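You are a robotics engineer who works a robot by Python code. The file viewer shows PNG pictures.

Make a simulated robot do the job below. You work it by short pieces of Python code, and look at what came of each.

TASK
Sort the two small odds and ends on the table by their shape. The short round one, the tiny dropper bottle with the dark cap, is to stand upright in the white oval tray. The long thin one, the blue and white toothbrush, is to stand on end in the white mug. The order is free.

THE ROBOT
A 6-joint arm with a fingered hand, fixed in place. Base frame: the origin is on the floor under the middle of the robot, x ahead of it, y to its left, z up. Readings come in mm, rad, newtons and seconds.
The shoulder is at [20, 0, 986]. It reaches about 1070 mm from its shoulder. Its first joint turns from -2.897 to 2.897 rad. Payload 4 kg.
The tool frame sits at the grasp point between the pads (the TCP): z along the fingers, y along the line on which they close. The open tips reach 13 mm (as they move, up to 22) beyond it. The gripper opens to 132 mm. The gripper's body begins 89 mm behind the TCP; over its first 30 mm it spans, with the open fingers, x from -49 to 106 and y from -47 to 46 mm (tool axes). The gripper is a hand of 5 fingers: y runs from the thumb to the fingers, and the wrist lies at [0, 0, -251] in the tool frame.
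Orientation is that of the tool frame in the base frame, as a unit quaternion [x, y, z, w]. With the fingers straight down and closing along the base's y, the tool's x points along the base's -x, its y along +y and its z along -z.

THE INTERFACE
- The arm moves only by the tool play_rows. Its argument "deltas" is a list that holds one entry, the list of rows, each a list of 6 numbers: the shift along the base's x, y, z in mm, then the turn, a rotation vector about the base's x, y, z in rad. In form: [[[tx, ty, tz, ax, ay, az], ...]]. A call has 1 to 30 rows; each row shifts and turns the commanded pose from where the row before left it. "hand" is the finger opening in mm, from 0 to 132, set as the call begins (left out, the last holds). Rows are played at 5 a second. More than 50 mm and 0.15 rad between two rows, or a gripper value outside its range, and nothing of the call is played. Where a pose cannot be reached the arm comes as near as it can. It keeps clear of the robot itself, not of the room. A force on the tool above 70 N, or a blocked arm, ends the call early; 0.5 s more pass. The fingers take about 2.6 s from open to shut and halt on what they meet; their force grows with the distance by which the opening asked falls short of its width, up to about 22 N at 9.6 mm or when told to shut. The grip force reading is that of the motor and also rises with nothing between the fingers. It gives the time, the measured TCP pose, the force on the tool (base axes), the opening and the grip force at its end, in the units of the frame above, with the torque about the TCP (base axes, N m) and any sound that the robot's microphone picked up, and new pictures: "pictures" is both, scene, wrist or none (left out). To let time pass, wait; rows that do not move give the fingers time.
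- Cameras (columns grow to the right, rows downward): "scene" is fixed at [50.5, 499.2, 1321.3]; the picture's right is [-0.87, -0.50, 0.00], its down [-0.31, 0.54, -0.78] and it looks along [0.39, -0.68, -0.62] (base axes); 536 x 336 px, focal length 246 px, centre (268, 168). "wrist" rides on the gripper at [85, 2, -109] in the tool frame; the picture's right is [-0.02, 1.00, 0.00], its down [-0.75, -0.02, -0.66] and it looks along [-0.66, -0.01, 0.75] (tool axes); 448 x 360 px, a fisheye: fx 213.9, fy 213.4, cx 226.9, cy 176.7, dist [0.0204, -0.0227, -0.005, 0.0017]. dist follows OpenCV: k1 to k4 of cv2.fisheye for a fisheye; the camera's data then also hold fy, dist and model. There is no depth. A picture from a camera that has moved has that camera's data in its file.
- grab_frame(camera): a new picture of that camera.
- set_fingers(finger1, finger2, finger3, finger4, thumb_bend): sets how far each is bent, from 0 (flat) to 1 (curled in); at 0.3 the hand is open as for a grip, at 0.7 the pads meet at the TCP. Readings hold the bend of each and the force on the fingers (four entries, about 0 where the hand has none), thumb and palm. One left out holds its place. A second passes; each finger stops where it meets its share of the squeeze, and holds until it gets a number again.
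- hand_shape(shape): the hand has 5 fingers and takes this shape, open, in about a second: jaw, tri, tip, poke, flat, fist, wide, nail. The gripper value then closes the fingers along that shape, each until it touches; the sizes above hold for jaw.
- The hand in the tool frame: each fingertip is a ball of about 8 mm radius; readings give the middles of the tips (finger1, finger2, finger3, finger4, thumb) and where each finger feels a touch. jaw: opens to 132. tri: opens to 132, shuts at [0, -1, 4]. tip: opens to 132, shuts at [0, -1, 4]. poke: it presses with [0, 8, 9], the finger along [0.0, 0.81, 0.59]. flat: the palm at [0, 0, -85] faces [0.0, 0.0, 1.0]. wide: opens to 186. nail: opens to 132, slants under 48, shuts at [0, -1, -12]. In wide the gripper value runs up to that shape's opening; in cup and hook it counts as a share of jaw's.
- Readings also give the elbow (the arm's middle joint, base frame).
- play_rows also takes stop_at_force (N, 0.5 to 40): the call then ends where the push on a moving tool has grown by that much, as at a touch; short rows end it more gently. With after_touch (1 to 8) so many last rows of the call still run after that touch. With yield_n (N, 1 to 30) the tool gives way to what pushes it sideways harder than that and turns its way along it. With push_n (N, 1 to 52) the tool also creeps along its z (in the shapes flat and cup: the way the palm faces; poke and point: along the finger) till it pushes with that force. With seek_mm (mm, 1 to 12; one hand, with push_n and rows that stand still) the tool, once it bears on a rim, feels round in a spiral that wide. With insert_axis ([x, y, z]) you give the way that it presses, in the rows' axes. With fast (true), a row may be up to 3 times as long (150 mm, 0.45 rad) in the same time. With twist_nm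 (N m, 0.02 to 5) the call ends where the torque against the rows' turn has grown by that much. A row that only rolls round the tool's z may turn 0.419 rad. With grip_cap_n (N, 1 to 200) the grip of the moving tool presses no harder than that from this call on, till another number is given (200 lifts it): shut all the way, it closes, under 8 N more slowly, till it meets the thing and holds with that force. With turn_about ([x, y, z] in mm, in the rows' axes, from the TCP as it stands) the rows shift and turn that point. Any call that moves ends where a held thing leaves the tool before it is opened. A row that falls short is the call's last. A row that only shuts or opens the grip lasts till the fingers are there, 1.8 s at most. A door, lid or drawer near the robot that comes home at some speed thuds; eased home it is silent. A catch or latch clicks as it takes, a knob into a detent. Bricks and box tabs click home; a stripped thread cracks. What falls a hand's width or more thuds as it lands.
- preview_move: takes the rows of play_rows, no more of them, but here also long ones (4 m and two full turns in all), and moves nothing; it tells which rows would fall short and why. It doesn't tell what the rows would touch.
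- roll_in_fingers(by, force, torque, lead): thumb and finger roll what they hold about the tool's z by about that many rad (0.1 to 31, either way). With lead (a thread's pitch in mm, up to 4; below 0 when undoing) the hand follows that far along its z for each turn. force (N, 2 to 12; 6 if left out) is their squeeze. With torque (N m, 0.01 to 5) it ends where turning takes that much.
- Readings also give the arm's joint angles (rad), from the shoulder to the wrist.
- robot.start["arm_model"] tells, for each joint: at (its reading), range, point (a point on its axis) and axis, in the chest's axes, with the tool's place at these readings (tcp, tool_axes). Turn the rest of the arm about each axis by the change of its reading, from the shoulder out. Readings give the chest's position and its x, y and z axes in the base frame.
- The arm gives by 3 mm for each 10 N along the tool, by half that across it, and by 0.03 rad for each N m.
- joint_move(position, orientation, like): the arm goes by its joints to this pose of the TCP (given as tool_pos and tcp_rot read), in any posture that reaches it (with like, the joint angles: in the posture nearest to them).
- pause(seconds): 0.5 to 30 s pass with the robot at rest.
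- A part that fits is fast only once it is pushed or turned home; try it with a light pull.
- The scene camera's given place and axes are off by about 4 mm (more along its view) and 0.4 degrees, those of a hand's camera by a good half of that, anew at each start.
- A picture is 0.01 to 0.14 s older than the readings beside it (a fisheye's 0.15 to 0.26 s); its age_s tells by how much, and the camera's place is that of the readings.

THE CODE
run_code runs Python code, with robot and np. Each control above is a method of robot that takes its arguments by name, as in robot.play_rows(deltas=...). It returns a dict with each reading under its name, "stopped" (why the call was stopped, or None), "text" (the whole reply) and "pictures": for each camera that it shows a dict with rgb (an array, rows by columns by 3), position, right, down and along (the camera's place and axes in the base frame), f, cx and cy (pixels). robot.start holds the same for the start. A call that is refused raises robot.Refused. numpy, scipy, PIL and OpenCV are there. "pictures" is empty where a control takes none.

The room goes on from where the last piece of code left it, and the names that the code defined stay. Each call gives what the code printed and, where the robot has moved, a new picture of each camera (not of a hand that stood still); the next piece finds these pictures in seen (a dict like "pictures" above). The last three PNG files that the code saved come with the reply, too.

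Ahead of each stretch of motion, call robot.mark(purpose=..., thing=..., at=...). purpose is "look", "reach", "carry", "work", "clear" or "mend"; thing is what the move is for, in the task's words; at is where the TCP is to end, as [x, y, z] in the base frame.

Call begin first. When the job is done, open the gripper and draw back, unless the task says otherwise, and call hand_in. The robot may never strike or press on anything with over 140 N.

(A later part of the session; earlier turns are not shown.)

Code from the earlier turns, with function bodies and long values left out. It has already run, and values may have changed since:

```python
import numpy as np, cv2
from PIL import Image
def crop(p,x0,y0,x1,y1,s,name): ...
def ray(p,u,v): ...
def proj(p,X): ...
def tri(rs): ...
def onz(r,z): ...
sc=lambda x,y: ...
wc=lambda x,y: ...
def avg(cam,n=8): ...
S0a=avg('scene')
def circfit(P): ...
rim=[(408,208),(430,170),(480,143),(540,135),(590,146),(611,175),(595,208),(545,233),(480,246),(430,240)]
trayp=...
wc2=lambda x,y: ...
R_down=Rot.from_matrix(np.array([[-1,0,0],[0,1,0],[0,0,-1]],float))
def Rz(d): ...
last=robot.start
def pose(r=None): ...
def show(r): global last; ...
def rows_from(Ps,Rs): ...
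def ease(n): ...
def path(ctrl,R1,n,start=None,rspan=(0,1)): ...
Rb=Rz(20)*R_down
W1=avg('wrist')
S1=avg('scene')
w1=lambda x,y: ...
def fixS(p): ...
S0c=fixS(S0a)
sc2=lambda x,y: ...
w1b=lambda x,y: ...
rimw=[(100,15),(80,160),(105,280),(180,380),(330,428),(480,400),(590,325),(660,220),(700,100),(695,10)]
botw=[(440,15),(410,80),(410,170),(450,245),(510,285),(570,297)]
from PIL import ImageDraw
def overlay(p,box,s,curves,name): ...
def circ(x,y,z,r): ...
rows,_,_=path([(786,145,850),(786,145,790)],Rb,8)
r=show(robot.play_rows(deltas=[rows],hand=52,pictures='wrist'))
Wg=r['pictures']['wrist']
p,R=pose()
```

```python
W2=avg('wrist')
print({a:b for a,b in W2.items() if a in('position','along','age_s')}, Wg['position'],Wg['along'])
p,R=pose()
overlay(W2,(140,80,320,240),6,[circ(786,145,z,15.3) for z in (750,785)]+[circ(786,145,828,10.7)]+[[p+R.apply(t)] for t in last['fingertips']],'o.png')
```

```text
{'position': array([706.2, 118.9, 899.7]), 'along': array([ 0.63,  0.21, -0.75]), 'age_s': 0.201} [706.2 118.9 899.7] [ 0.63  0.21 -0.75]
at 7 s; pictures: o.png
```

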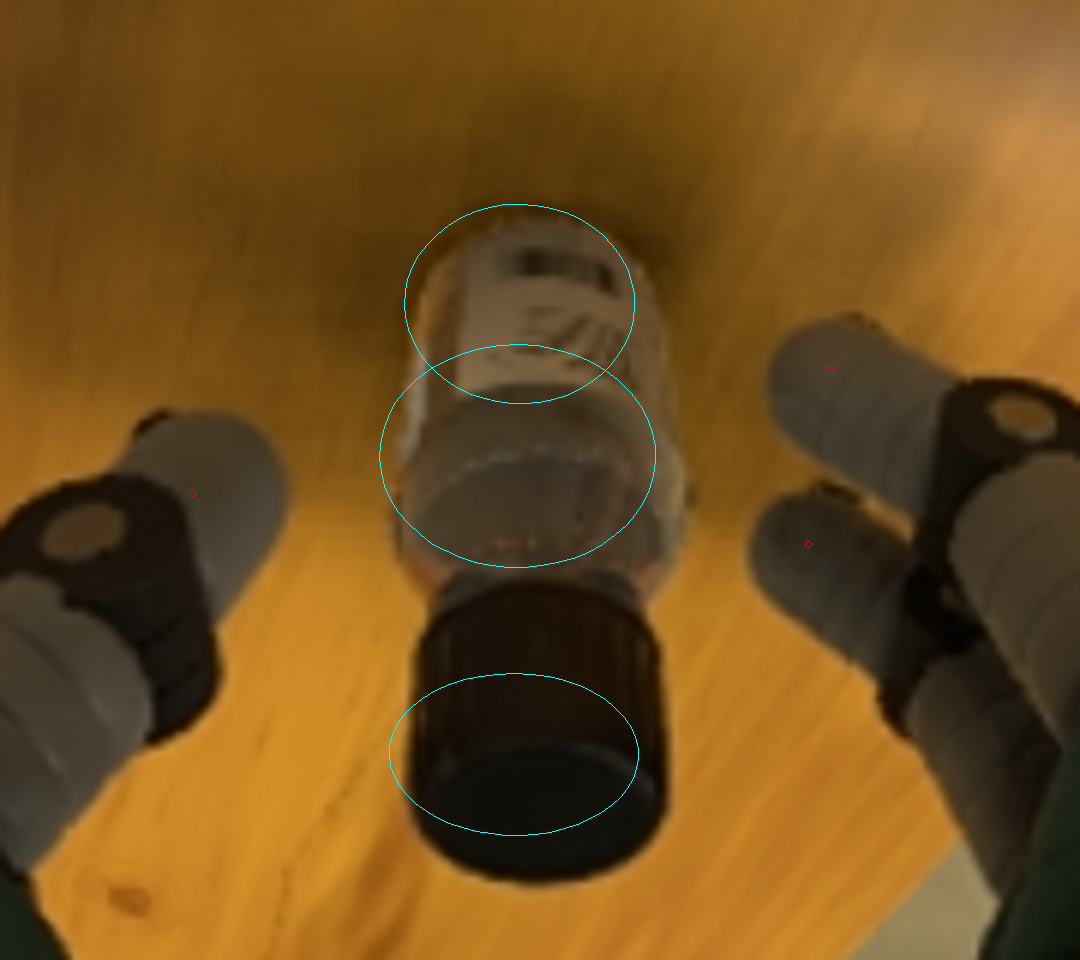

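```python
w2=lambda x,y:ray(W2,140+x/6,80+y/6)
X,e=tri([w2(540,812),w1(675,423)]); print(X,e,R.inv().apply(X-p))
X,e=tri([w2(540,812),w1(675,423),sc2(157,303),wc2(241,1190)]); print(X,e,R.inv().apply(X-p))
r=show(robot.play_rows(deltas=[[[0,0.7,0,0,0,0],[0,0,0,0,0,0],[0,0,0,0,0,0],[0,0,0,0,0,0],[0,0,0,0,0,0]]],hand=0,grip_cap_n=10))
print(r['text'])
W3=avg('wrist'); crop(W3,140,80,320,240,6,'o.png')
```

```text
[780.8  143.99 837.78] [1.4, 1.4] [  5.53   1.21 -46.72]
[785.58 146.23 829.78] [3.2, 2.2, 0.8, 2.2] [  0.32   1.7  -38.69]
{'stopped': None, 'clock': 9.5, 'tool_pos': [784.0, 146.2, 790.3], 'tcp_rot': [-0.174, 0.985, -0.001, 0.003], 'contact_force': [0.3, 0.7, 0.1], 'wrist_torque': [0.01, -0.02, 0.02], 'width': 23.5, 'gripper_force': 10.0, 'finger forces': [0.0, 4.7, 4.5, 0.0, 9.0, 0.1], 'fingertips': [[35.6, 79.5, 2.9], [11.9, 16.6, 4.4], [-11.9, 16.7, 5.1], [-34.4, 80.4, 3.4], [0.4, -24.0, 3.4]], 'joint angles': [-0.19, 1.15, 0.0, 0.796, 0.009, 1.19, -1.74]}
clock: 9.5
tool_pos: [784.0, 146.2, 790.3]
tcp_rot: [-0.174, 0.985, -0.001, 0.003]
contact_force: [0.3, 0.7, 0.1]
mean force: [0.09, 0.26, -0.11]
wrist_torque: [0.01, -0.02, 0.02]
width: 23.5
gripper_force: 10.0
shape: tri
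bend: [0.25, 0.65, 0.64, 0.25, 0.61]
finger forces: [0.0, 4.7, 4.5, 0.0, 9.0, 0.1]
fingertips: [[35.6, 79.5, 2.9], [11.9, 16.6, 4.4], [-11.9, 16.7, 5.1], [-34.4, 80.4, 3.4], [0.4, -24.0, 3.4]]
touch: [-, [9.0, 10.9, 4.5], [-8.2, 12.1, 5.9], -, [-1.2, -16.5, 2.3]]
joint angles: [-0.19, 1.15, 0.0, 0.796, 0.009, 1.19, -1.74]
elbow: [443.4, 82.1, 1136.3]
joints allow a turn about the tool's z of: [4.712, -1.222]
chest position: [0.2, -0.6, 985.2]
chest axes: [[1.0, 0.0, 0.0], [0.0, 1.0, 0.0], [0.0, 0.0, 1.0]]
at 9 s; pictures: scene, wrist, o.png
```

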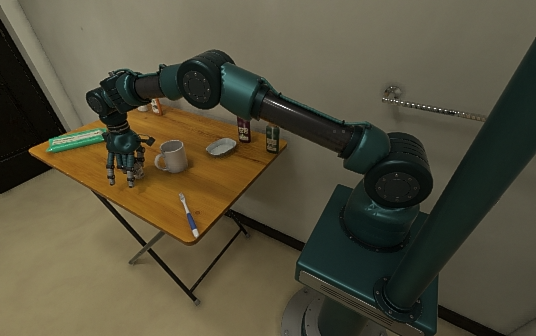

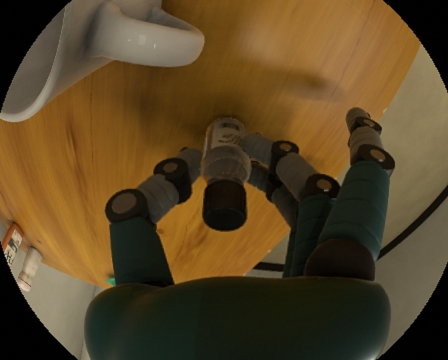

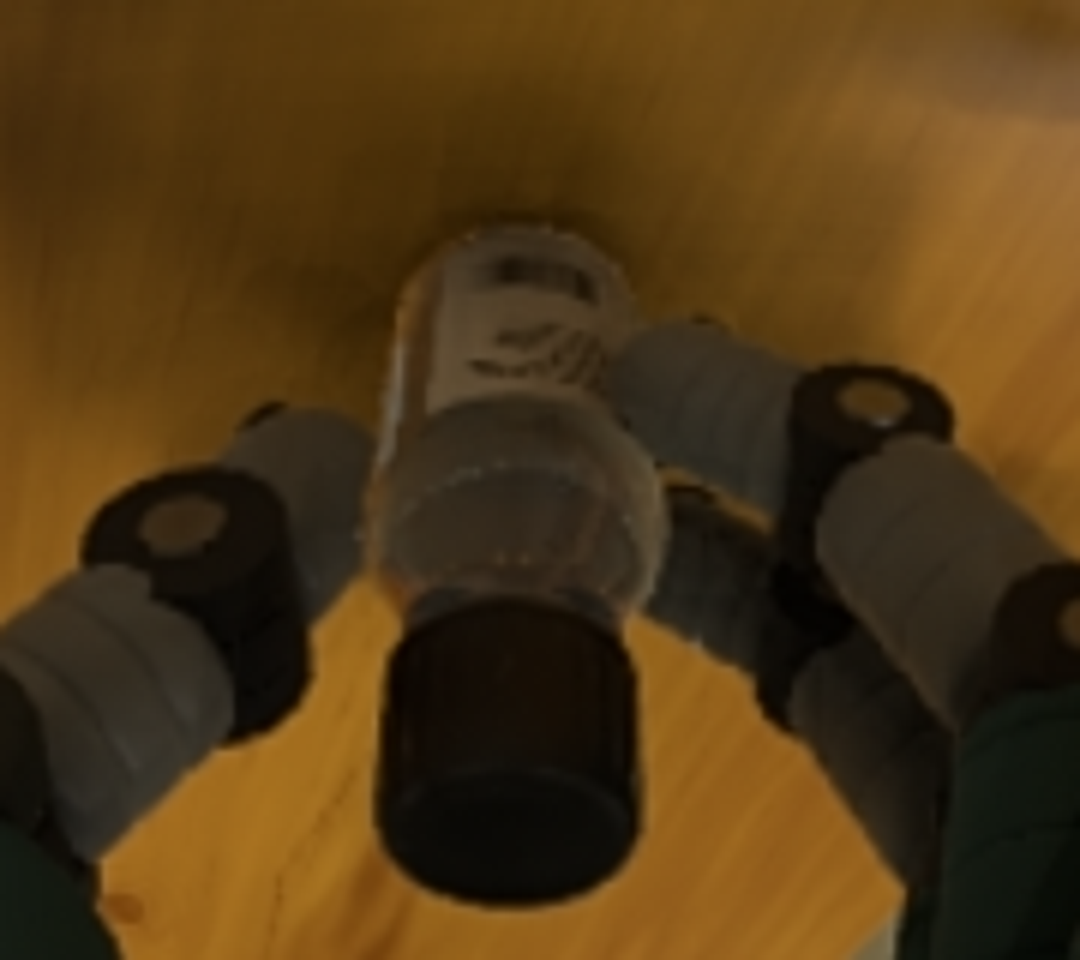

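```python
P=np.array([onz(sc2(*q),768) for q in trayp]); print(cv2.fitEllipse(P[:,:2].astype(np.float32)))
rows,Ps,Rs=path([(784,146,900),(784,146,960),(700,-10,930),(637,-135,960),(637,-135,850)],Rb,20)
def mugdist(X):
    X=np.atleast_2d(X); d=np.hypot(X[:,0]-712,X[:,1]-37)-41; h=X[:,2]-843
    d1=np.where(h>0,np.hypot(np.maximum(d,0),h),d)
    d=np.hypot(X[:,0]-733,X[:,1]-90)-20; h=X[:,2]-838
    d2=np.where(h>0,np.hypot(np.maximum(d,0),h),d)
    return np.minimum(d1,d2)
hp=np.r_[circ(0,0,41,16),[[0,-35,10],[0,-50,-30],[0,-70,-60],[35,88,10],[-35,88,10],[106,0,-89]]]
for P_,R_ in zip(Ps,Rs): print(P_,round(mugdist(P_+R_.apply(hp)).min()))
pv=robot.preview_move(deltas=[rows])['text']; print(pv)
```

```text
((637.9290771484375, -135.1473846435547), (96.7261734008789, 137.3834228515625), 174.23500061035156)
[784.  146.2 790.3] 40
[784.   146.18 799.13] 40
[783.95 146.06 811.85] 40
[783.68 145.54 828.31] 39
[782.76 143.79 848.19] 37
[780.18 138.95 870.67] 32
[774.31 127.92 893.28] 25
[764.27 109.05 911.56] 33
[751.39  84.75 923.52] 40
[737.16  57.8  930.49] 46
[722.4   29.75 933.96] 50
[707.59   1.52 934.8 ] 51
[693.12 -26.17 933.39] 50
[679.35 -52.64 929.76] 60
[666.66 -77.14 923.65] 71
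[655.54 -98.71 914.52] 67
[ 646.71 -115.92  901.89] 66
[ 640.95 -127.21  886.55] 66
[ 638.15 -132.73  871.34] 65
[ 637.18 -134.65  858.82] 65
[ 637. -135.  850.] 65
every row is in reach
fingertips at the last pose, as now bent (base frame): [[579.0, -72.0, 848.0], [622.0, -123.0, 846.0], [645.0, -115.0, 846.0], [645.0, -48.0, 847.0], [648.0, -158.0, 848.0]]
at 9 s; pictures: scene, wrist
```

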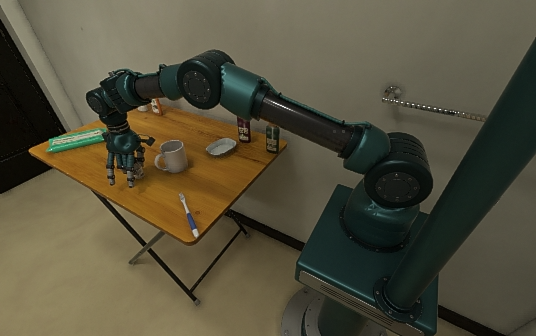

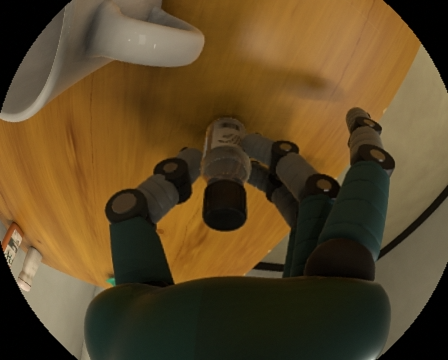

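```python
robot.mark(purpose='carry',thing='tiny dropper bottle with the dark cap',at=[637,-135,794])
r=show(robot.play_rows(deltas=[rows]))
W4=avg('wrist');S4=fixS(avg('scene'))
crop(W4,110,20,340,240,5,'w.png')
crop(S4,180,90,280,180,10,'s.png')
```

```text
{'stopped': None, 'clock': 13.9, 'tool_pos': [639.3, -134.1, 850.4], 'tcp_rot': [-0.175, 0.985, -0.003, 0.0], 'contact_force': [-0.2, -0.4, -0.6], 'wrist_torque': [-0.01, 0.04, 0.04], 'width': 23.4, 'gripper_force': 9.7, 'finger forces': [0.1, 4.8, 4.6, 0.0, 9.1, 0.0], 'fingertips': [[35.1, 77.2, 2.5], [11.9, 16.6, 4.4], [-11.9, 16.7, 5.1], [-35.0, 78.2, 3.5], [0.4, -24.0, 3.4]], 'joint angles': [0.211, 0.728, 0.0, 1.534, 0.009, 0.878, -2.138]}
at 14 s; pictures: scene, wrist, w.png, s.png
```

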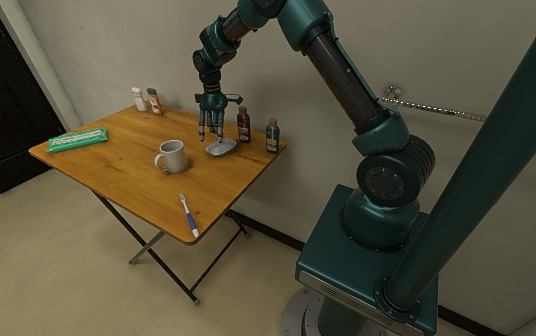

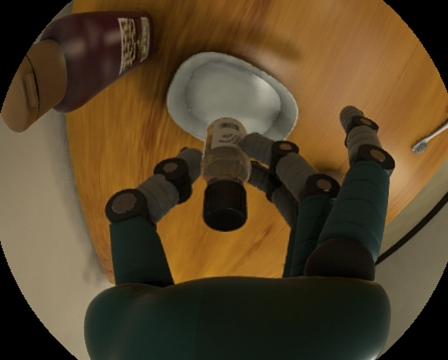

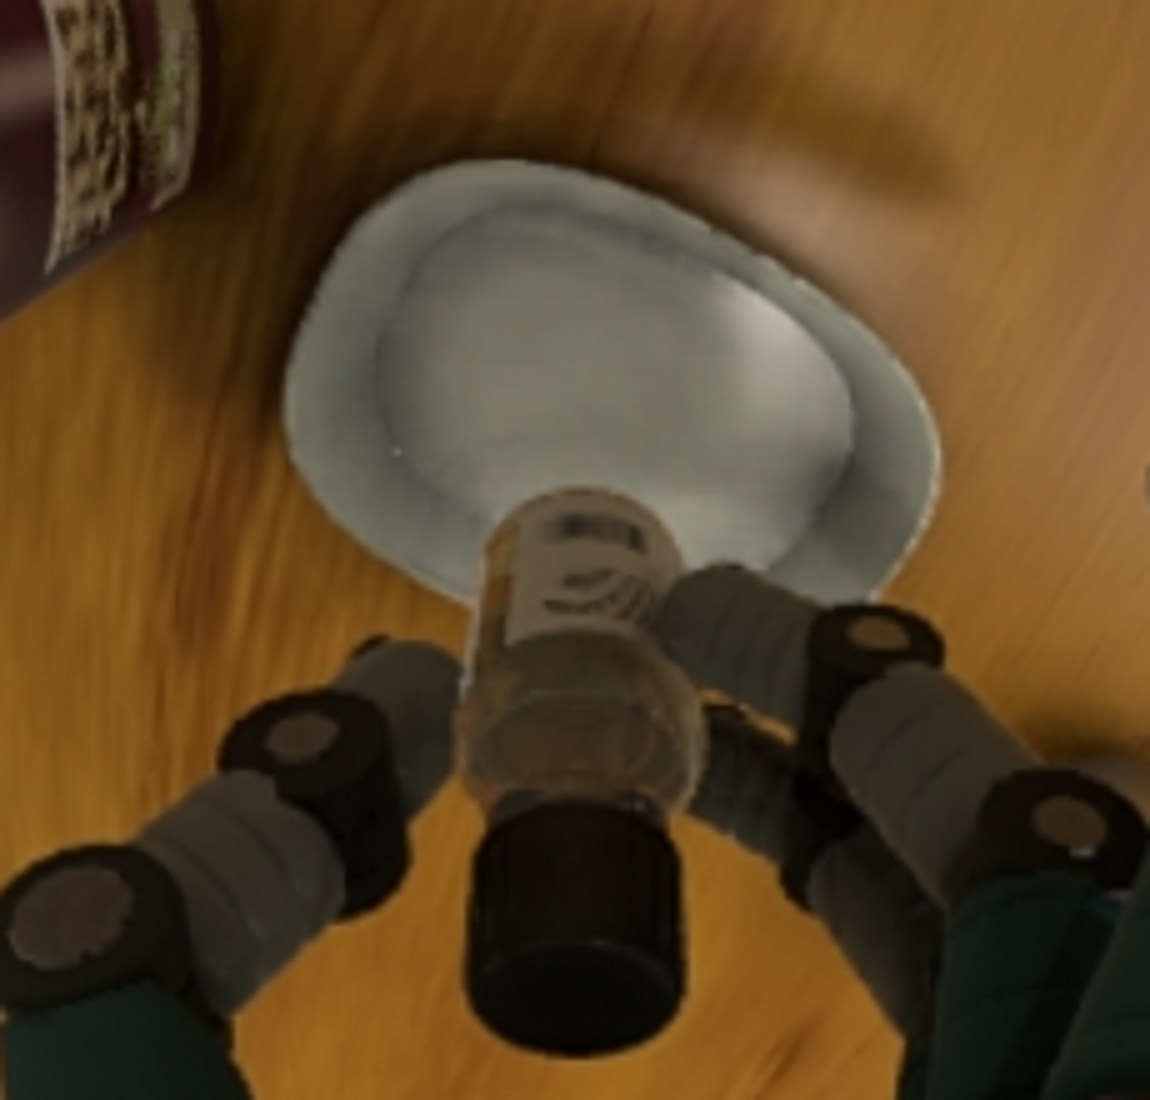

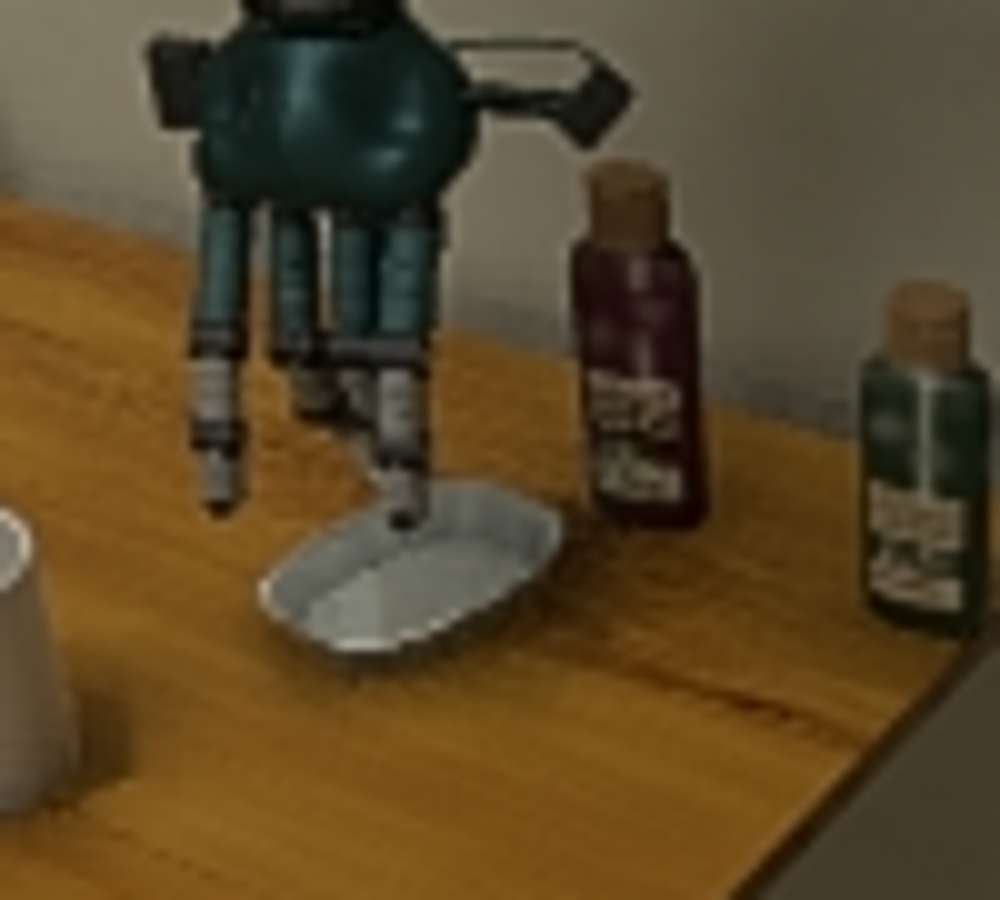

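```python
w4=lambda x,y:ray(W4,110+x/5,20+y/5)
fl=[(378,370),(400,290),(450,225),(530,205),(620,230),(720,275),(800,335),(850,410),(835,490),(790,550),(480,515),(400,450)]
rm=[(285,400),(310,300),(370,210),(450,163),(550,163),(660,200),(780,262),(880,345),(935,440),(925,520),(875,595),(465,605),(380,555),(310,485)]
for z in (753,757):
    P=np.array([onz(w4(*q),z) for q in fl]); print('floor',z,cv2.fitEllipse(P[:,:2].astype(np.float32)))
for z in (765,770,775):
    P=np.array([onz(w4(*q),z) for q in rm]); print('rim',z,cv2.fitEllipse(P[:,:2].astype(np.float32)))
    P=np.array([onz(sc2(*q),z) for q in trayp]); print('  scene',cv2.fitEllipse(P[:,:2].astype(np.float32)))
```

```text
floor 753 ((633.888671875, -131.0666961669922), (73.4508285522461, 104.31900787353516), 170.3733367919922)
floor 757 ((632.466796875, -131.65199279785156), (72.03355407714844, 102.30609130859375), 170.37332153320312)
rim 765 ((635.9982299804688, -130.82069396972656), (98.40489959716797, 136.28782653808594), 172.68849182128906)
  scene ((641.1141357421875, -138.5868377685547), (97.25059509277344, 138.12831115722656), 174.23501586914062)
rim 770 ((634.0576782226562, -131.60357666015625), (95.88556671142578, 132.79861450195312), 172.68850708007812)
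  scene ((635.8056640625, -132.85443115234375), (96.37654113769531, 136.88682556152344), 174.23501586914062)
rim 775 ((632.1171264648438, -132.38645935058594), (93.36622619628906, 129.3094482421875), 172.6884765625)
  scene ((630.4972534179688, -127.12203216552734), (95.50244140625, 135.6453094482422), 174.23501586914062)
at 14 s; pictures: none, as the robot has not moved
```

```python
rows,_,_=path([(634.5,-131.5,825),(634.5,-131.5,803)],Rb,5)
r=show(robot.play_rows(deltas=[rows]))
r=show(robot.play_rows(deltas=[[[0,0,-2,0,0,0]]*8],stop_at_force=1.5))
W5=avg('wrist'); crop(W5,110,20,340,240,5,'w.png')
```

```text
{'stopped': None, 'clock': 15.3, 'tool_pos': [636.0, -132.7, 802.4], 'tcp_rot': [-0.175, 0.985, 0.001, -0.002], 'contact_force': [-0.7, 0.0, -0.6], 'wrist_torque': [0.05, 0.04, -0.02], 'width': 23.4, 'gripper_force': 9.6, 'finger forces': [0.0, 4.8, 4.6, 0.0, 9.0, 0.0], 'fingertips': [[35.1, 77.2, 2.5], [11.9, 16.6, 4.4], [-11.9, 16.7, 5.1], [-35.0, 78.2, 3.5], [0.4, -24.0, 3.4]], 'joint angles': [0.213, 0.785, 0.0, 1.573, -0.002, 0.787, -2.133]}
{'stopped': "stopped in row 7: the force on the tool changed by as much as was asked; the commanded pose now lies on the row's line, as far along as the tool got", 'clock': 17.2, 'tool_pos': [634.4, -132.9, 794.2], 'tcp_rot': [-0.175, 0.985, 0.001, -0.001], 'contact_force': [0.1, 0.0, -0.1], 'wrist_torque': [0.03, 0.03, -0.03], 'width': 23.4, 'gripper_force': 9.5, 'finger forces': [0.0, 4.8, 4.9, 0.0, 9.4, 0.0], 'fingertips': [[35.1, 77.2, 2.5], [11.9, 16.6, 4.4], [-11.9, 16.7, 5.1], [-35.0, 78.2, 3.5], [0.4, -24.0, 3.4]], 'joint angles': [0.213, 0.796, 0.0, 1.58, -0.002, 0.768, -2.133]}
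at 17 s; pictures: scene, wrist, w.png
```

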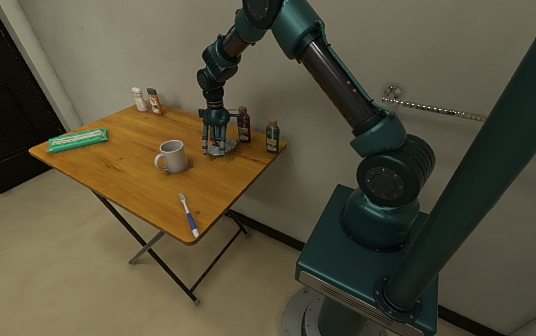

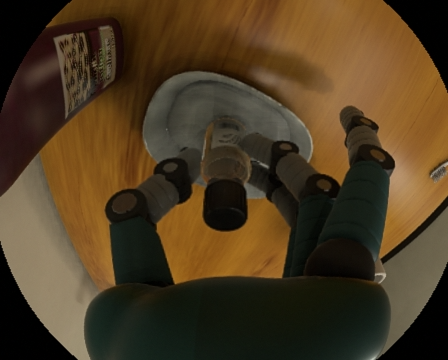

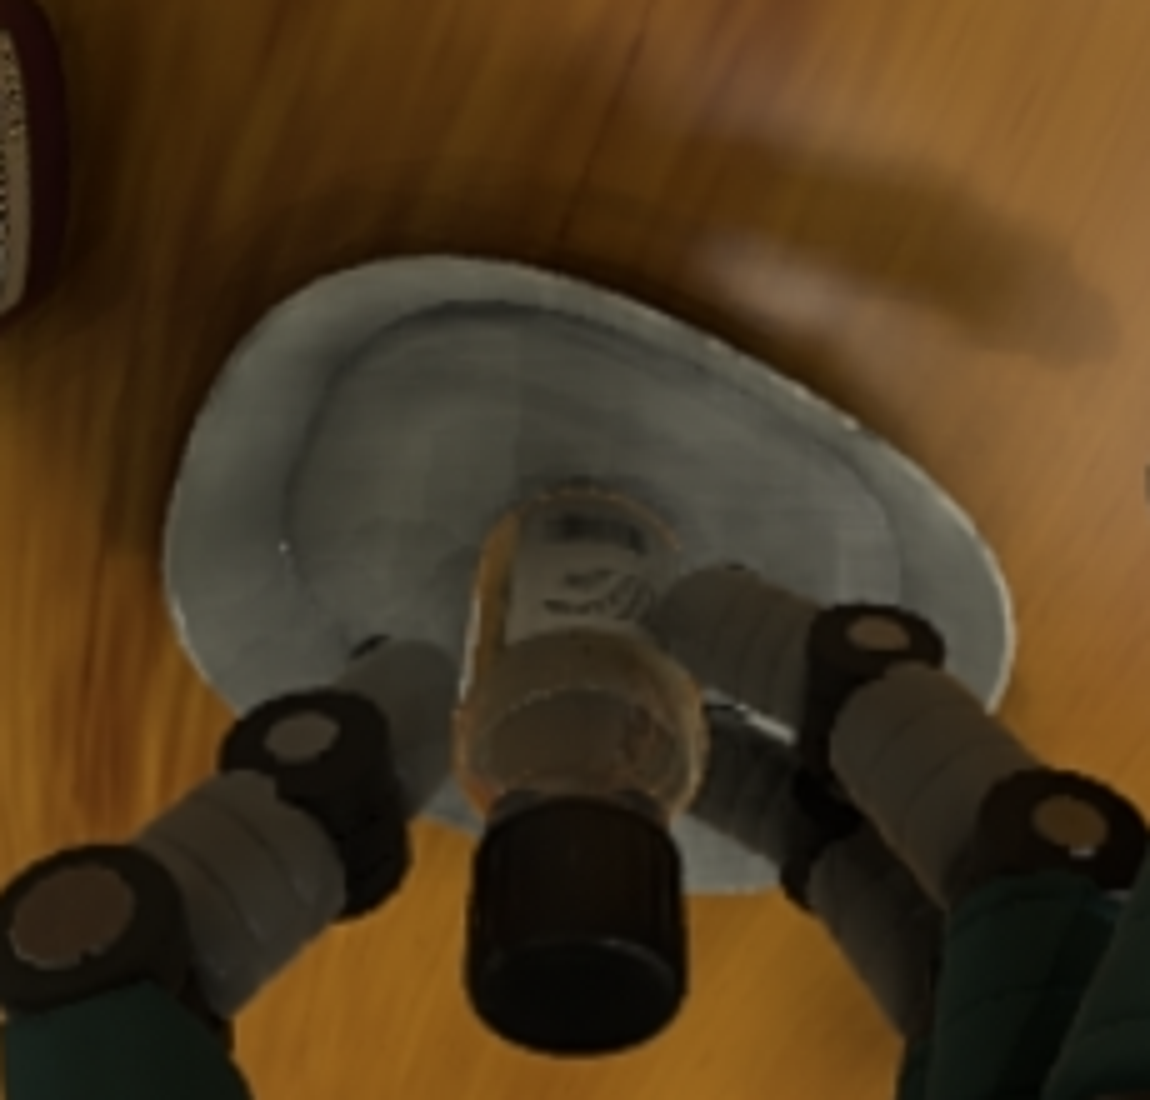

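```python
robot.mark(purpose='clear',thing='tiny dropper bottle with the dark cap',at=[634,-133,865])
r=show(robot.play_rows(deltas=[[[0,0,0,0,0,0]]],hand=52))
W6=avg('wrist',3); crop(W6,110,20,340,240,4,'w_rel.png')
for n,(a,b) in dict(end=((738,1015),(340,78)),b1=((718,940),(305,165)),b2=((662,795),(225,368)),tip=((590,617),(138,608))).items(): print(n,tri([sc2(*a),wc2(*b)]))
Rt=Rz(-31.5)*R_down
rows,Ps,Rs=path([(634,-133,900),(634,-133,950),(540,60,930),(509,189,900),(509,189,820)],Rt,21,rspan=(0.17,0.9))
hp2=np.array([[0,-45,10],[0,-70,-60],[35,108,0],[-35,108,0],[-35,70,-50],[106,0,-89],[12,35,13],[-12,35,13]])
for P_,R_ in zip(Ps,Rs): print(P_,round(mugdist(P_+R_.apply(hp2)).min()))
print(robot.preview_move(deltas=[rows])['text'])
```

```text
{'stopped': None, 'clock': 19.1, 'tool_pos': [634.4, -132.9, 794.2], 'tcp_rot': [-0.175, 0.985, 0.001, -0.001], 'contact_force': [0.1, -0.3, -0.2], 'wrist_torque': [-0.01, -0.07, 0.03], 'width': 51.7, 'gripper_force': 0.0, 'finger forces': [0.1, 0.1, 0.0, 0.1, 0.0, 0.0], 'fingertips': [[34.9, 99.6, -8.9], [11.7, 34.4, 5.1], [-11.8, 34.4, 6.1], [-34.8, 103.0, -11.4], [0.3, -37.7, 3.3]], 'joint angles': [0.213, 0.796, 0.0, 1.58, -0.002, 0.77, -2.133]}
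end (array([425.41, 240.14, 752.24]), [1.6, 1.6])
b1 (array([447.81, 226.04, 756.22]), [0.3, 0.3])
b2 (array([507.21, 190.06, 754.18]), [0.6, 0.6])
tip (array([580.78, 147.09, 764.81]), [0.7, 0.7])
[ 634.4 -132.9  794.2] 59
[ 634.36 -132.9   802.77] 59
[ 634.26 -132.79  814.98] 59
[ 633.91 -132.19  830.69] 59
[ 632.83 -130.04  849.58] 59
[ 629.96 -124.06  870.59] 64
[ 623.89 -111.01  890.6 ] 70
[614.61 -90.45 905.36] 78
[603.55 -65.26 914.11] 87
[591.78 -37.71 918.3 ] 95
[579.85  -9.02 919.15] 101
[568.12  20.02 917.41] 108
[556.87  48.74 913.52] 118
[546.34  76.52 907.74] 131
[536.77 102.76 900.22] 145
[528.35 126.79 891.02] 160
[521.29 147.9  880.14] 174
[515.8  165.23 867.64] 183
[512.03 177.87 853.95] 191
[509.96 185.31 840.3 ] 195
[509.15 188.38 828.54] 195
[509. 189. 820.] 194
every row is in reach
fingertips at the last pose, as now bent (base frame): [[532.0, 292.0, 830.0], [517.0, 224.0, 815.0], [537.0, 212.0, 814.0], [593.0, 258.0, 832.0], [489.0, 157.0, 817.0]]
at 19 s; pictures: scene, wrist, w_rel.png
```

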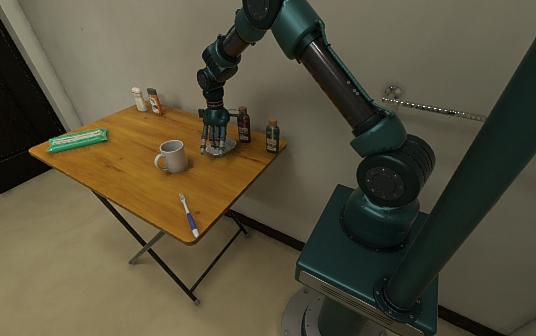

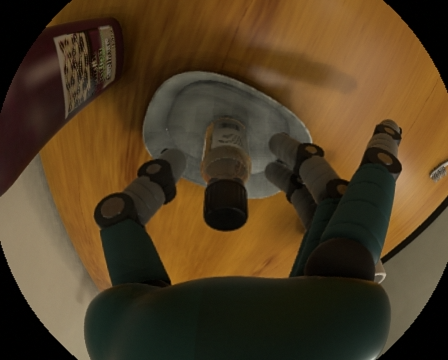

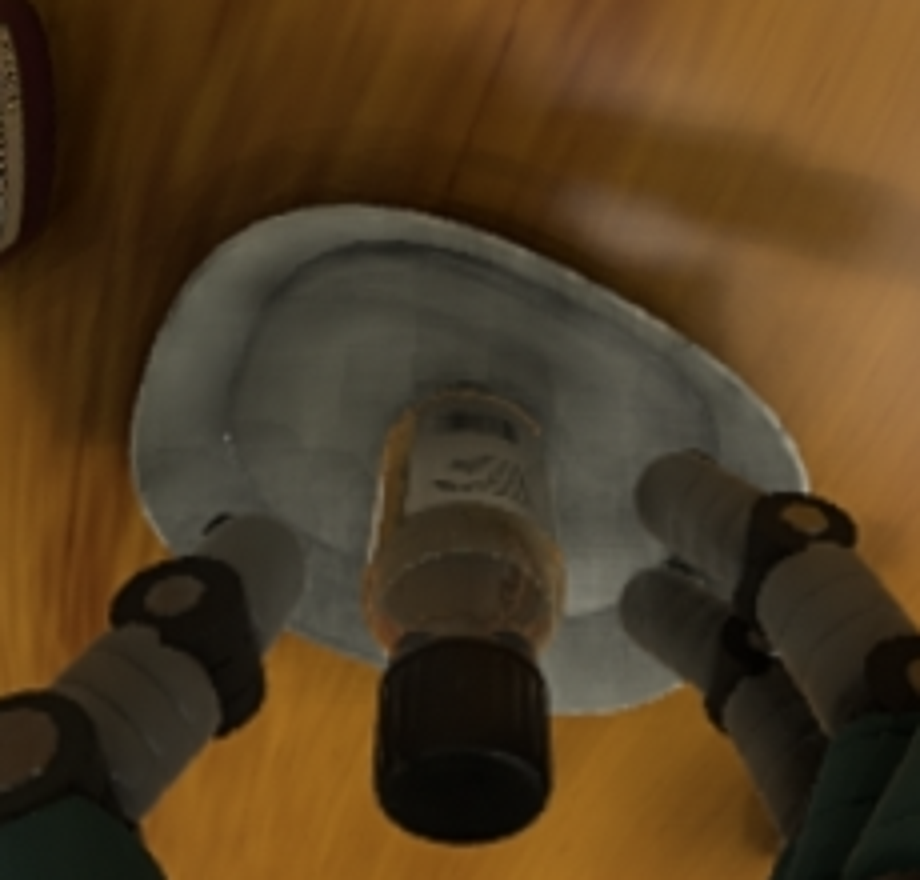

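```python
robot.mark(purpose='reach',thing='blue and white toothbrush',at=[509,189,763])
r=show(robot.play_rows(deltas=[rows]))
W7=avg('wrist');S7=fixS(avg('scene'))
crop(W7,160,0,300,240,5,'w.png')
crop(S7,140,110,260,250,8,'s.png')
```

```text
{'stopped': None, 'clock': 23.7, 'tool_pos': [508.7, 188.9, 818.9], 'tcp_rot': [0.275, 0.961, 0.001, -0.001], 'contact_force': [0.5, -0.9, -0.4], 'wrist_torque': [0.02, 0.0, 0.02], 'width': 51.8, 'gripper_force': 0.0, 'finger forces': [0.0, 0.0, 0.0, 0.0, 0.1, 0.0], 'fingertips': [[34.5, 101.2, -10.3], [11.7, 34.4, 5.1], [-11.8, 34.4, 6.1], [-34.8, 103.0, -11.4], [0.3, -37.7, 3.3]], 'joint angles': [-0.367, 0.59, 0.0, 1.944, -0.005, 0.607, -0.648]}
at 24 s; pictures: scene, wrist, w.png, s.png
```

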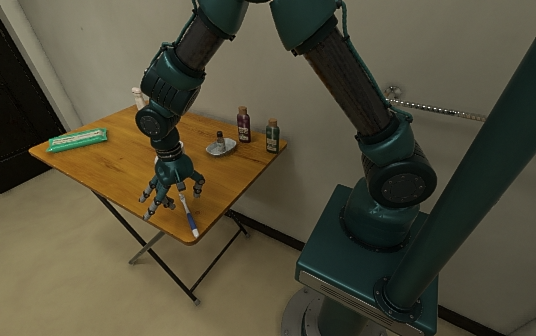

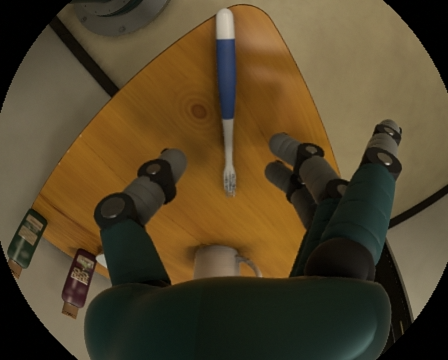

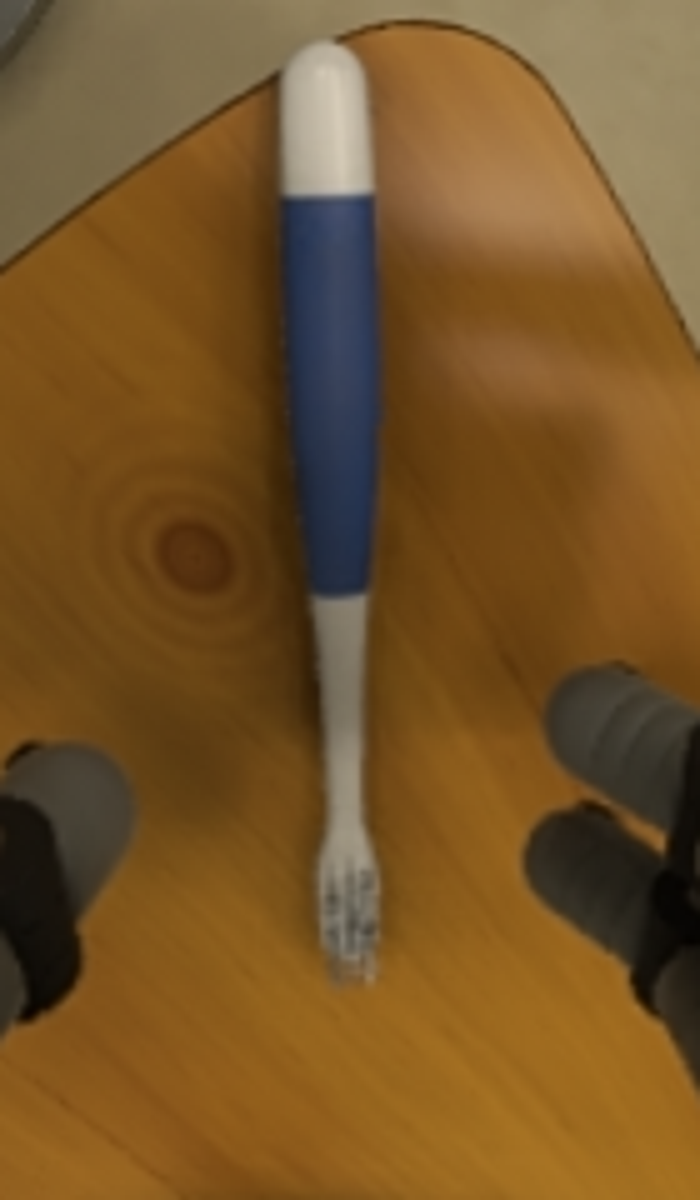

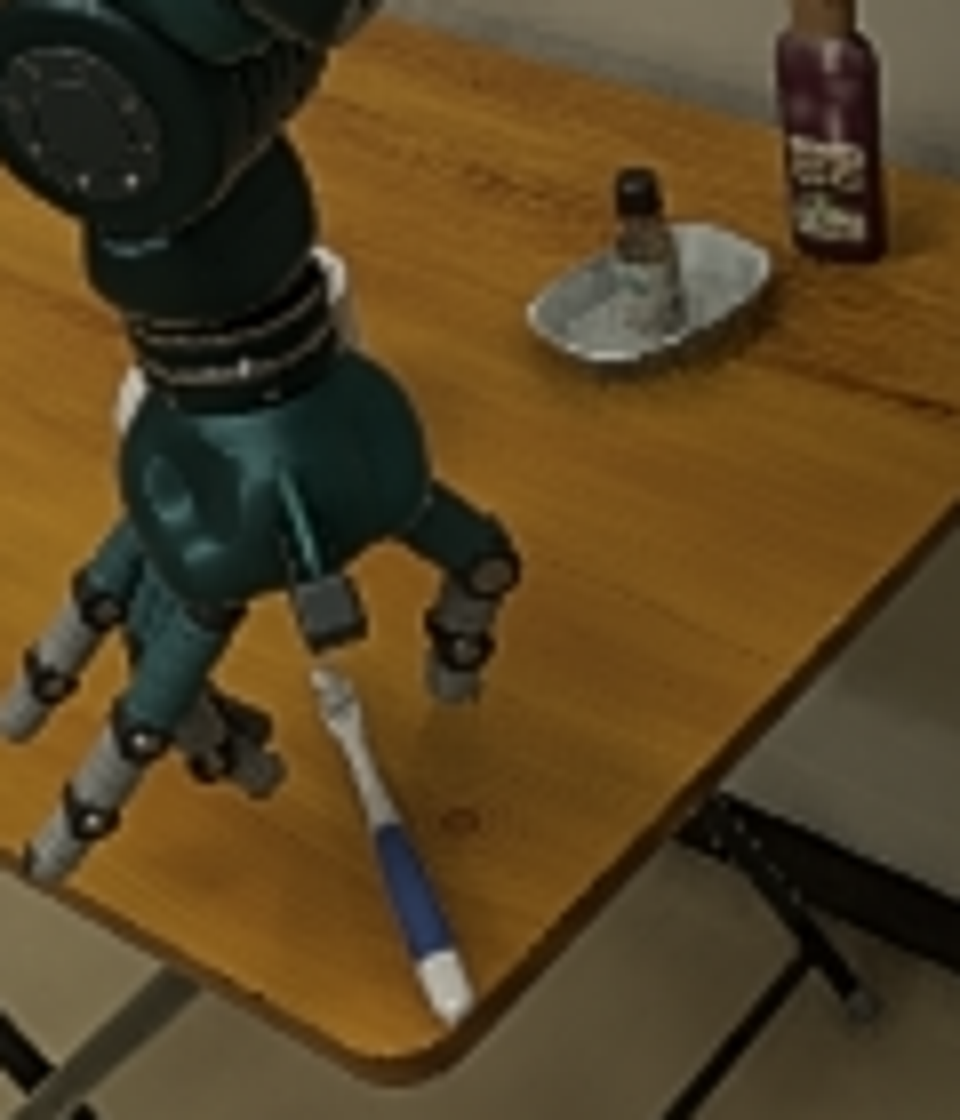

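```python
w7=lambda x,y:ray(W7,160+x/5,y/5)
print('knot',tri([w7(195,557),wc2(157,310),sc2(742,789)]))
for n,(a,b,c) in dict(end=((738,1015),(340,78),(323,42)),b1=((718,940),(305,165),(328,195)),b2=((662,795),(225,368),(340,597)),tip=((590,617),(138,608),(352,985))).items(): print(n,tri([sc2(*a),wc2(*b),w7(*c)]))
E=onz(w7(323,42),756); T=onz(w7(352,985),762); ax=(T-E); ax[2]=0; ax/=np.linalg.norm(ax); print(E,T,np.degrees(np.arctan2(ax[1],ax[0])))
for y,l,rr in [(100,281,368),(195,283,375),(300,286,380),(400,291,381),(500,300,377),(597,313,367),(660,319,364),(720,324,362),(780,329,362),(820,329,364),(880,318,379)]:
    a=onz(w7(l,y),756);b=onz(w7(rr,y),756); print(y,round((((a+b)/2-E)@ax)),round(np.linalg.norm(a-b),1),(a+b)/2)
crop(W4,400,105,448,165,16,'a.png'); crop(W5,410,145,448,195,16,'b.png'); crop(W7,205,90,255,205,10,'c.png')
```

```text
knot (array([487.69, 172.55, 751.7 ]), [0.4, 0.6, 0.2])
end (array([425.78, 240.09, 751.74]), [1.4, 1.8, 0.4])
b1 (array([447.25, 226.89, 757.65]), [0.7, 0.3, 0.6])
b2 (array([507.36, 190.28, 754.31]), [0.8, 0.4, 0.5])
tip (array([580.03, 147.51, 766.7 ]), [0.8, 1.1, 1.3])
[426.4  240.23 756.  ] [585.62 143.63 762.  ] -31.247653292653787
100 9 12.7 [434.36 235.31 756.  ]
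195 25 13.8 [447.55 227.52 756.  ]
300 42 14.5 [462.19 218.73 756.  ]
400 59 14.4 [476.51 210.01 756.  ]
500 76 12.9 [491.54 200.77 756.  ]
597 95 9.5 [507.1  191.03 756.  ]
660 107 8.2 [518.   184.33 756.  ]
720 120 7.2 [529.08 177.54 756.  ]
780 134 6.5 [541.09 170.41 756.  ]
820 144 7.1 [549.58 165.23 756.  ]
880 160 12.9 [563.33 156.95 756.  ]
at 24 s; pictures: a.png, b.png, c.png
```

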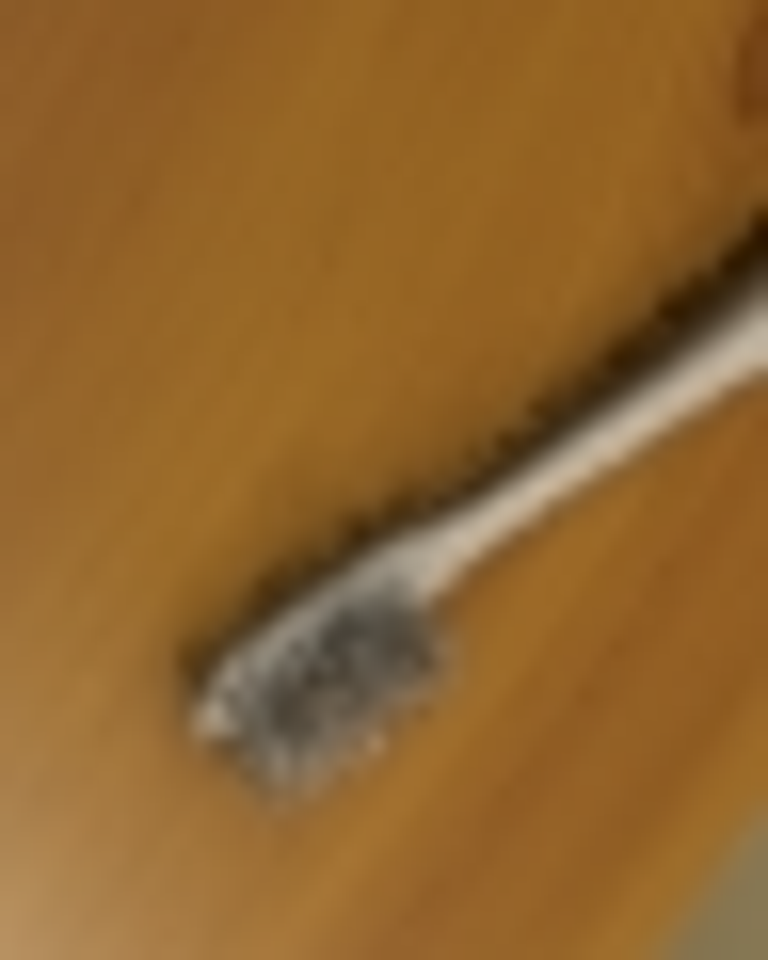

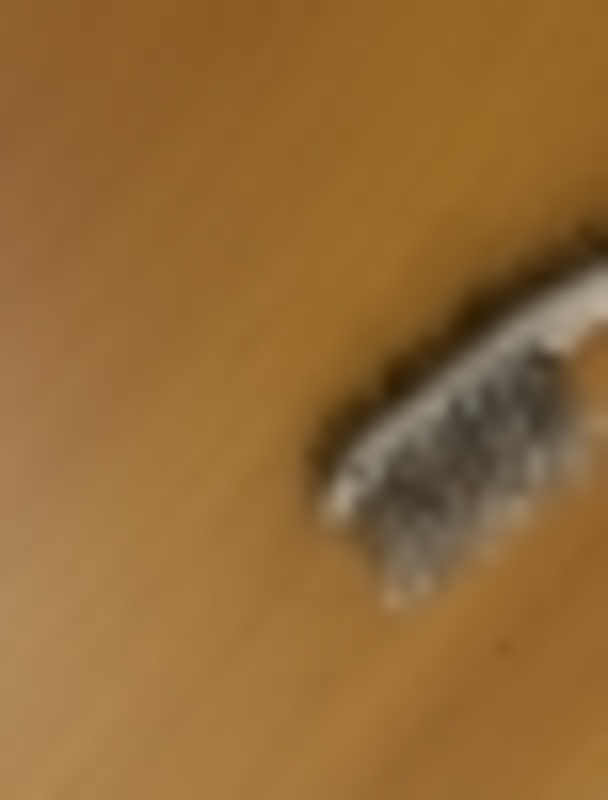

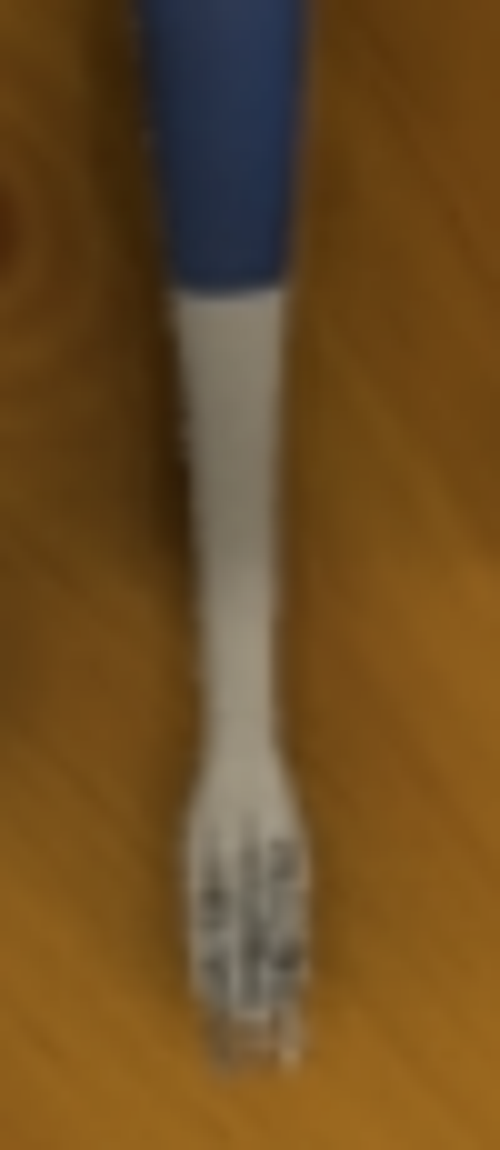

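```python
r=show(robot.hand_shape(shape='nail'))
print(r['text'])
```

```text
{'stopped': None, 'clock': 24.6, 'tool_pos': [508.8, 188.9, 819.3], 'tcp_rot': [0.273, 0.962, 0.003, -0.001], 'contact_force': [0.3, 0.2, 0.1], 'wrist_torque': [-0.01, 0.02, -0.01], 'width': 125.1, 'gripper_force': 0.1, 'finger forces': [0.0, 0.0, 0.1, 0.1, 0.0, 0.0], 'fingertips': [[34.5, 101.2, -10.3], [11.9, 74.1, 5.3], [-11.8, 72.5, 5.9], [-34.8, 103.0, -11.4], [-0.1, -70.2, 4.6]], 'joint angles': [-0.367, 0.59, 0.0, 1.944, -0.005, 0.607, -0.648]}
clock: 24.6
tool_pos: [508.8, 188.9, 819.3]
tcp_rot: [0.273, 0.962, 0.003, -0.001]
contact_force: [0.3, 0.2, 0.1]
wrist_torque: [-0.01, 0.02, -0.01]
width: 125.1
gripper_force: 0.1
shape: nail
bend: [0.02, 0.3, 0.3, 0.0, 0.33]
finger forces: [0.0, 0.0, 0.1, 0.1, 0.0, 0.0]
fingertips: [[34.5, 101.2, -10.3], [11.9, 74.1, 5.3], [-11.8, 72.5, 5.9], [-34.8, 103.0, -11.4], [-0.1, -70.2, 4.6]]
joint angles: [-0.367, 0.59, 0.0, 1.944, -0.005, 0.607, -0.648]
elbow: [287.7, 101.7, 1340.9]
chest position: [0.2, -0.6, 985.2]
chest axes: [[1.0, 0.0, 0.0], [0.0, 1.0, 0.0], [0.0, 0.0, 1.0]]
at 25 s; pictures: scene, wrist
```

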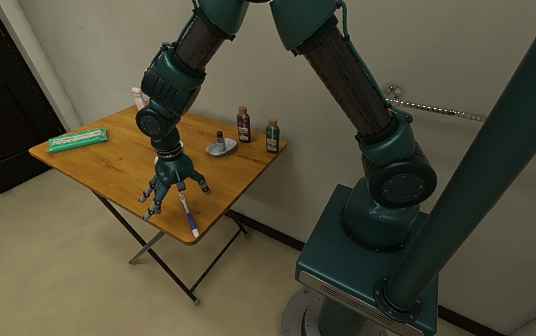

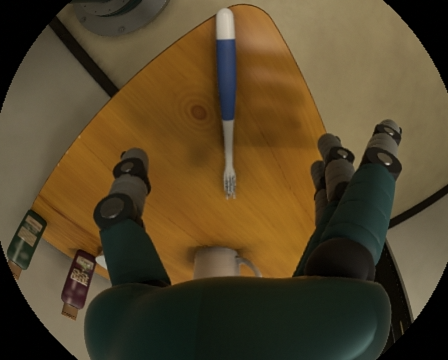

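```python
Rt=Rz(-31.3)*R_down
rows,_,_=path([(521.5,181.5,805),(521.5,181.5,778)],Rt,9)
r=show(robot.play_rows(deltas=[rows+[[0]*6]],hand=20))
print(r['text'])
W8=avg('wrist');S8=fixS(avg('scene'))
p,R=pose()
overlay(W8,(150,60,310,240),6,[[p+R.apply(t)] for t in last['fingertips']]+[[E+ax*s+[0,0,-2] for s in (0,50,100,150,188)]],'o.png')
crop(S8,140,160,220,245,12,'s.png')
```

```text
{'stopped': None, 'clock': 27.2, 'tool_pos': [521.0, 180.1, 777.0], 'tcp_rot': [0.269, 0.963, -0.001, 0.001], 'contact_force': [-0.7, -0.5, -0.5], 'wrist_torque': [0.04, -0.01, 0.02], 'width': 23.5, 'gripper_force': 5.0, 'finger forces': [0.1, 0.0, 0.0, 0.1, 0.0, 0.0], 'fingertips': [[35.4, 100.2, -10.2], [12.3, 18.1, -11.2], [-11.4, 18.0, -10.6], [-34.8, 103.0, -11.4], [-0.4, -23.8, -13.8]], 'joint angles': [-0.347, 0.674, 0.0, 1.927, 0.003, 0.539, -0.681]}
clock: 27.2
tool_pos: [521.0, 180.1, 777.0]
tcp_rot: [0.269, 0.963, -0.001, 0.001]
contact_force: [-0.7, -0.5, -0.5]
wrist_torque: [0.04, -0.01, 0.02]
width: 23.5
gripper_force: 5.0
shape: nail
bend: [0.03, 0.69, 0.69, 0.0, 0.51]
finger forces: [0.1, 0.0, 0.0, 0.1, 0.0, 0.0]
fingertips: [[35.4, 100.2, -10.2], [12.3, 18.1, -11.2], [-11.4, 18.0, -10.6], [-34.8, 103.0, -11.4], [-0.4, -23.8, -13.8]]
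joint angles: [-0.347, 0.674, 0.0, 1.927, 0.003, 0.539, -0.681]
elbow: [317.2, 106.8, 1314.7]
joints allow a turn about the tool's z of: [3.665, -2.269]
chest position: [0.2, -0.6, 985.2]
chest axes: [[1.0, 0.0, 0.0], [0.0, 1.0, 0.0], [0.0, 0.0, 1.0]]
at 27 s; pictures: scene, wrist, o.png, s.png
```

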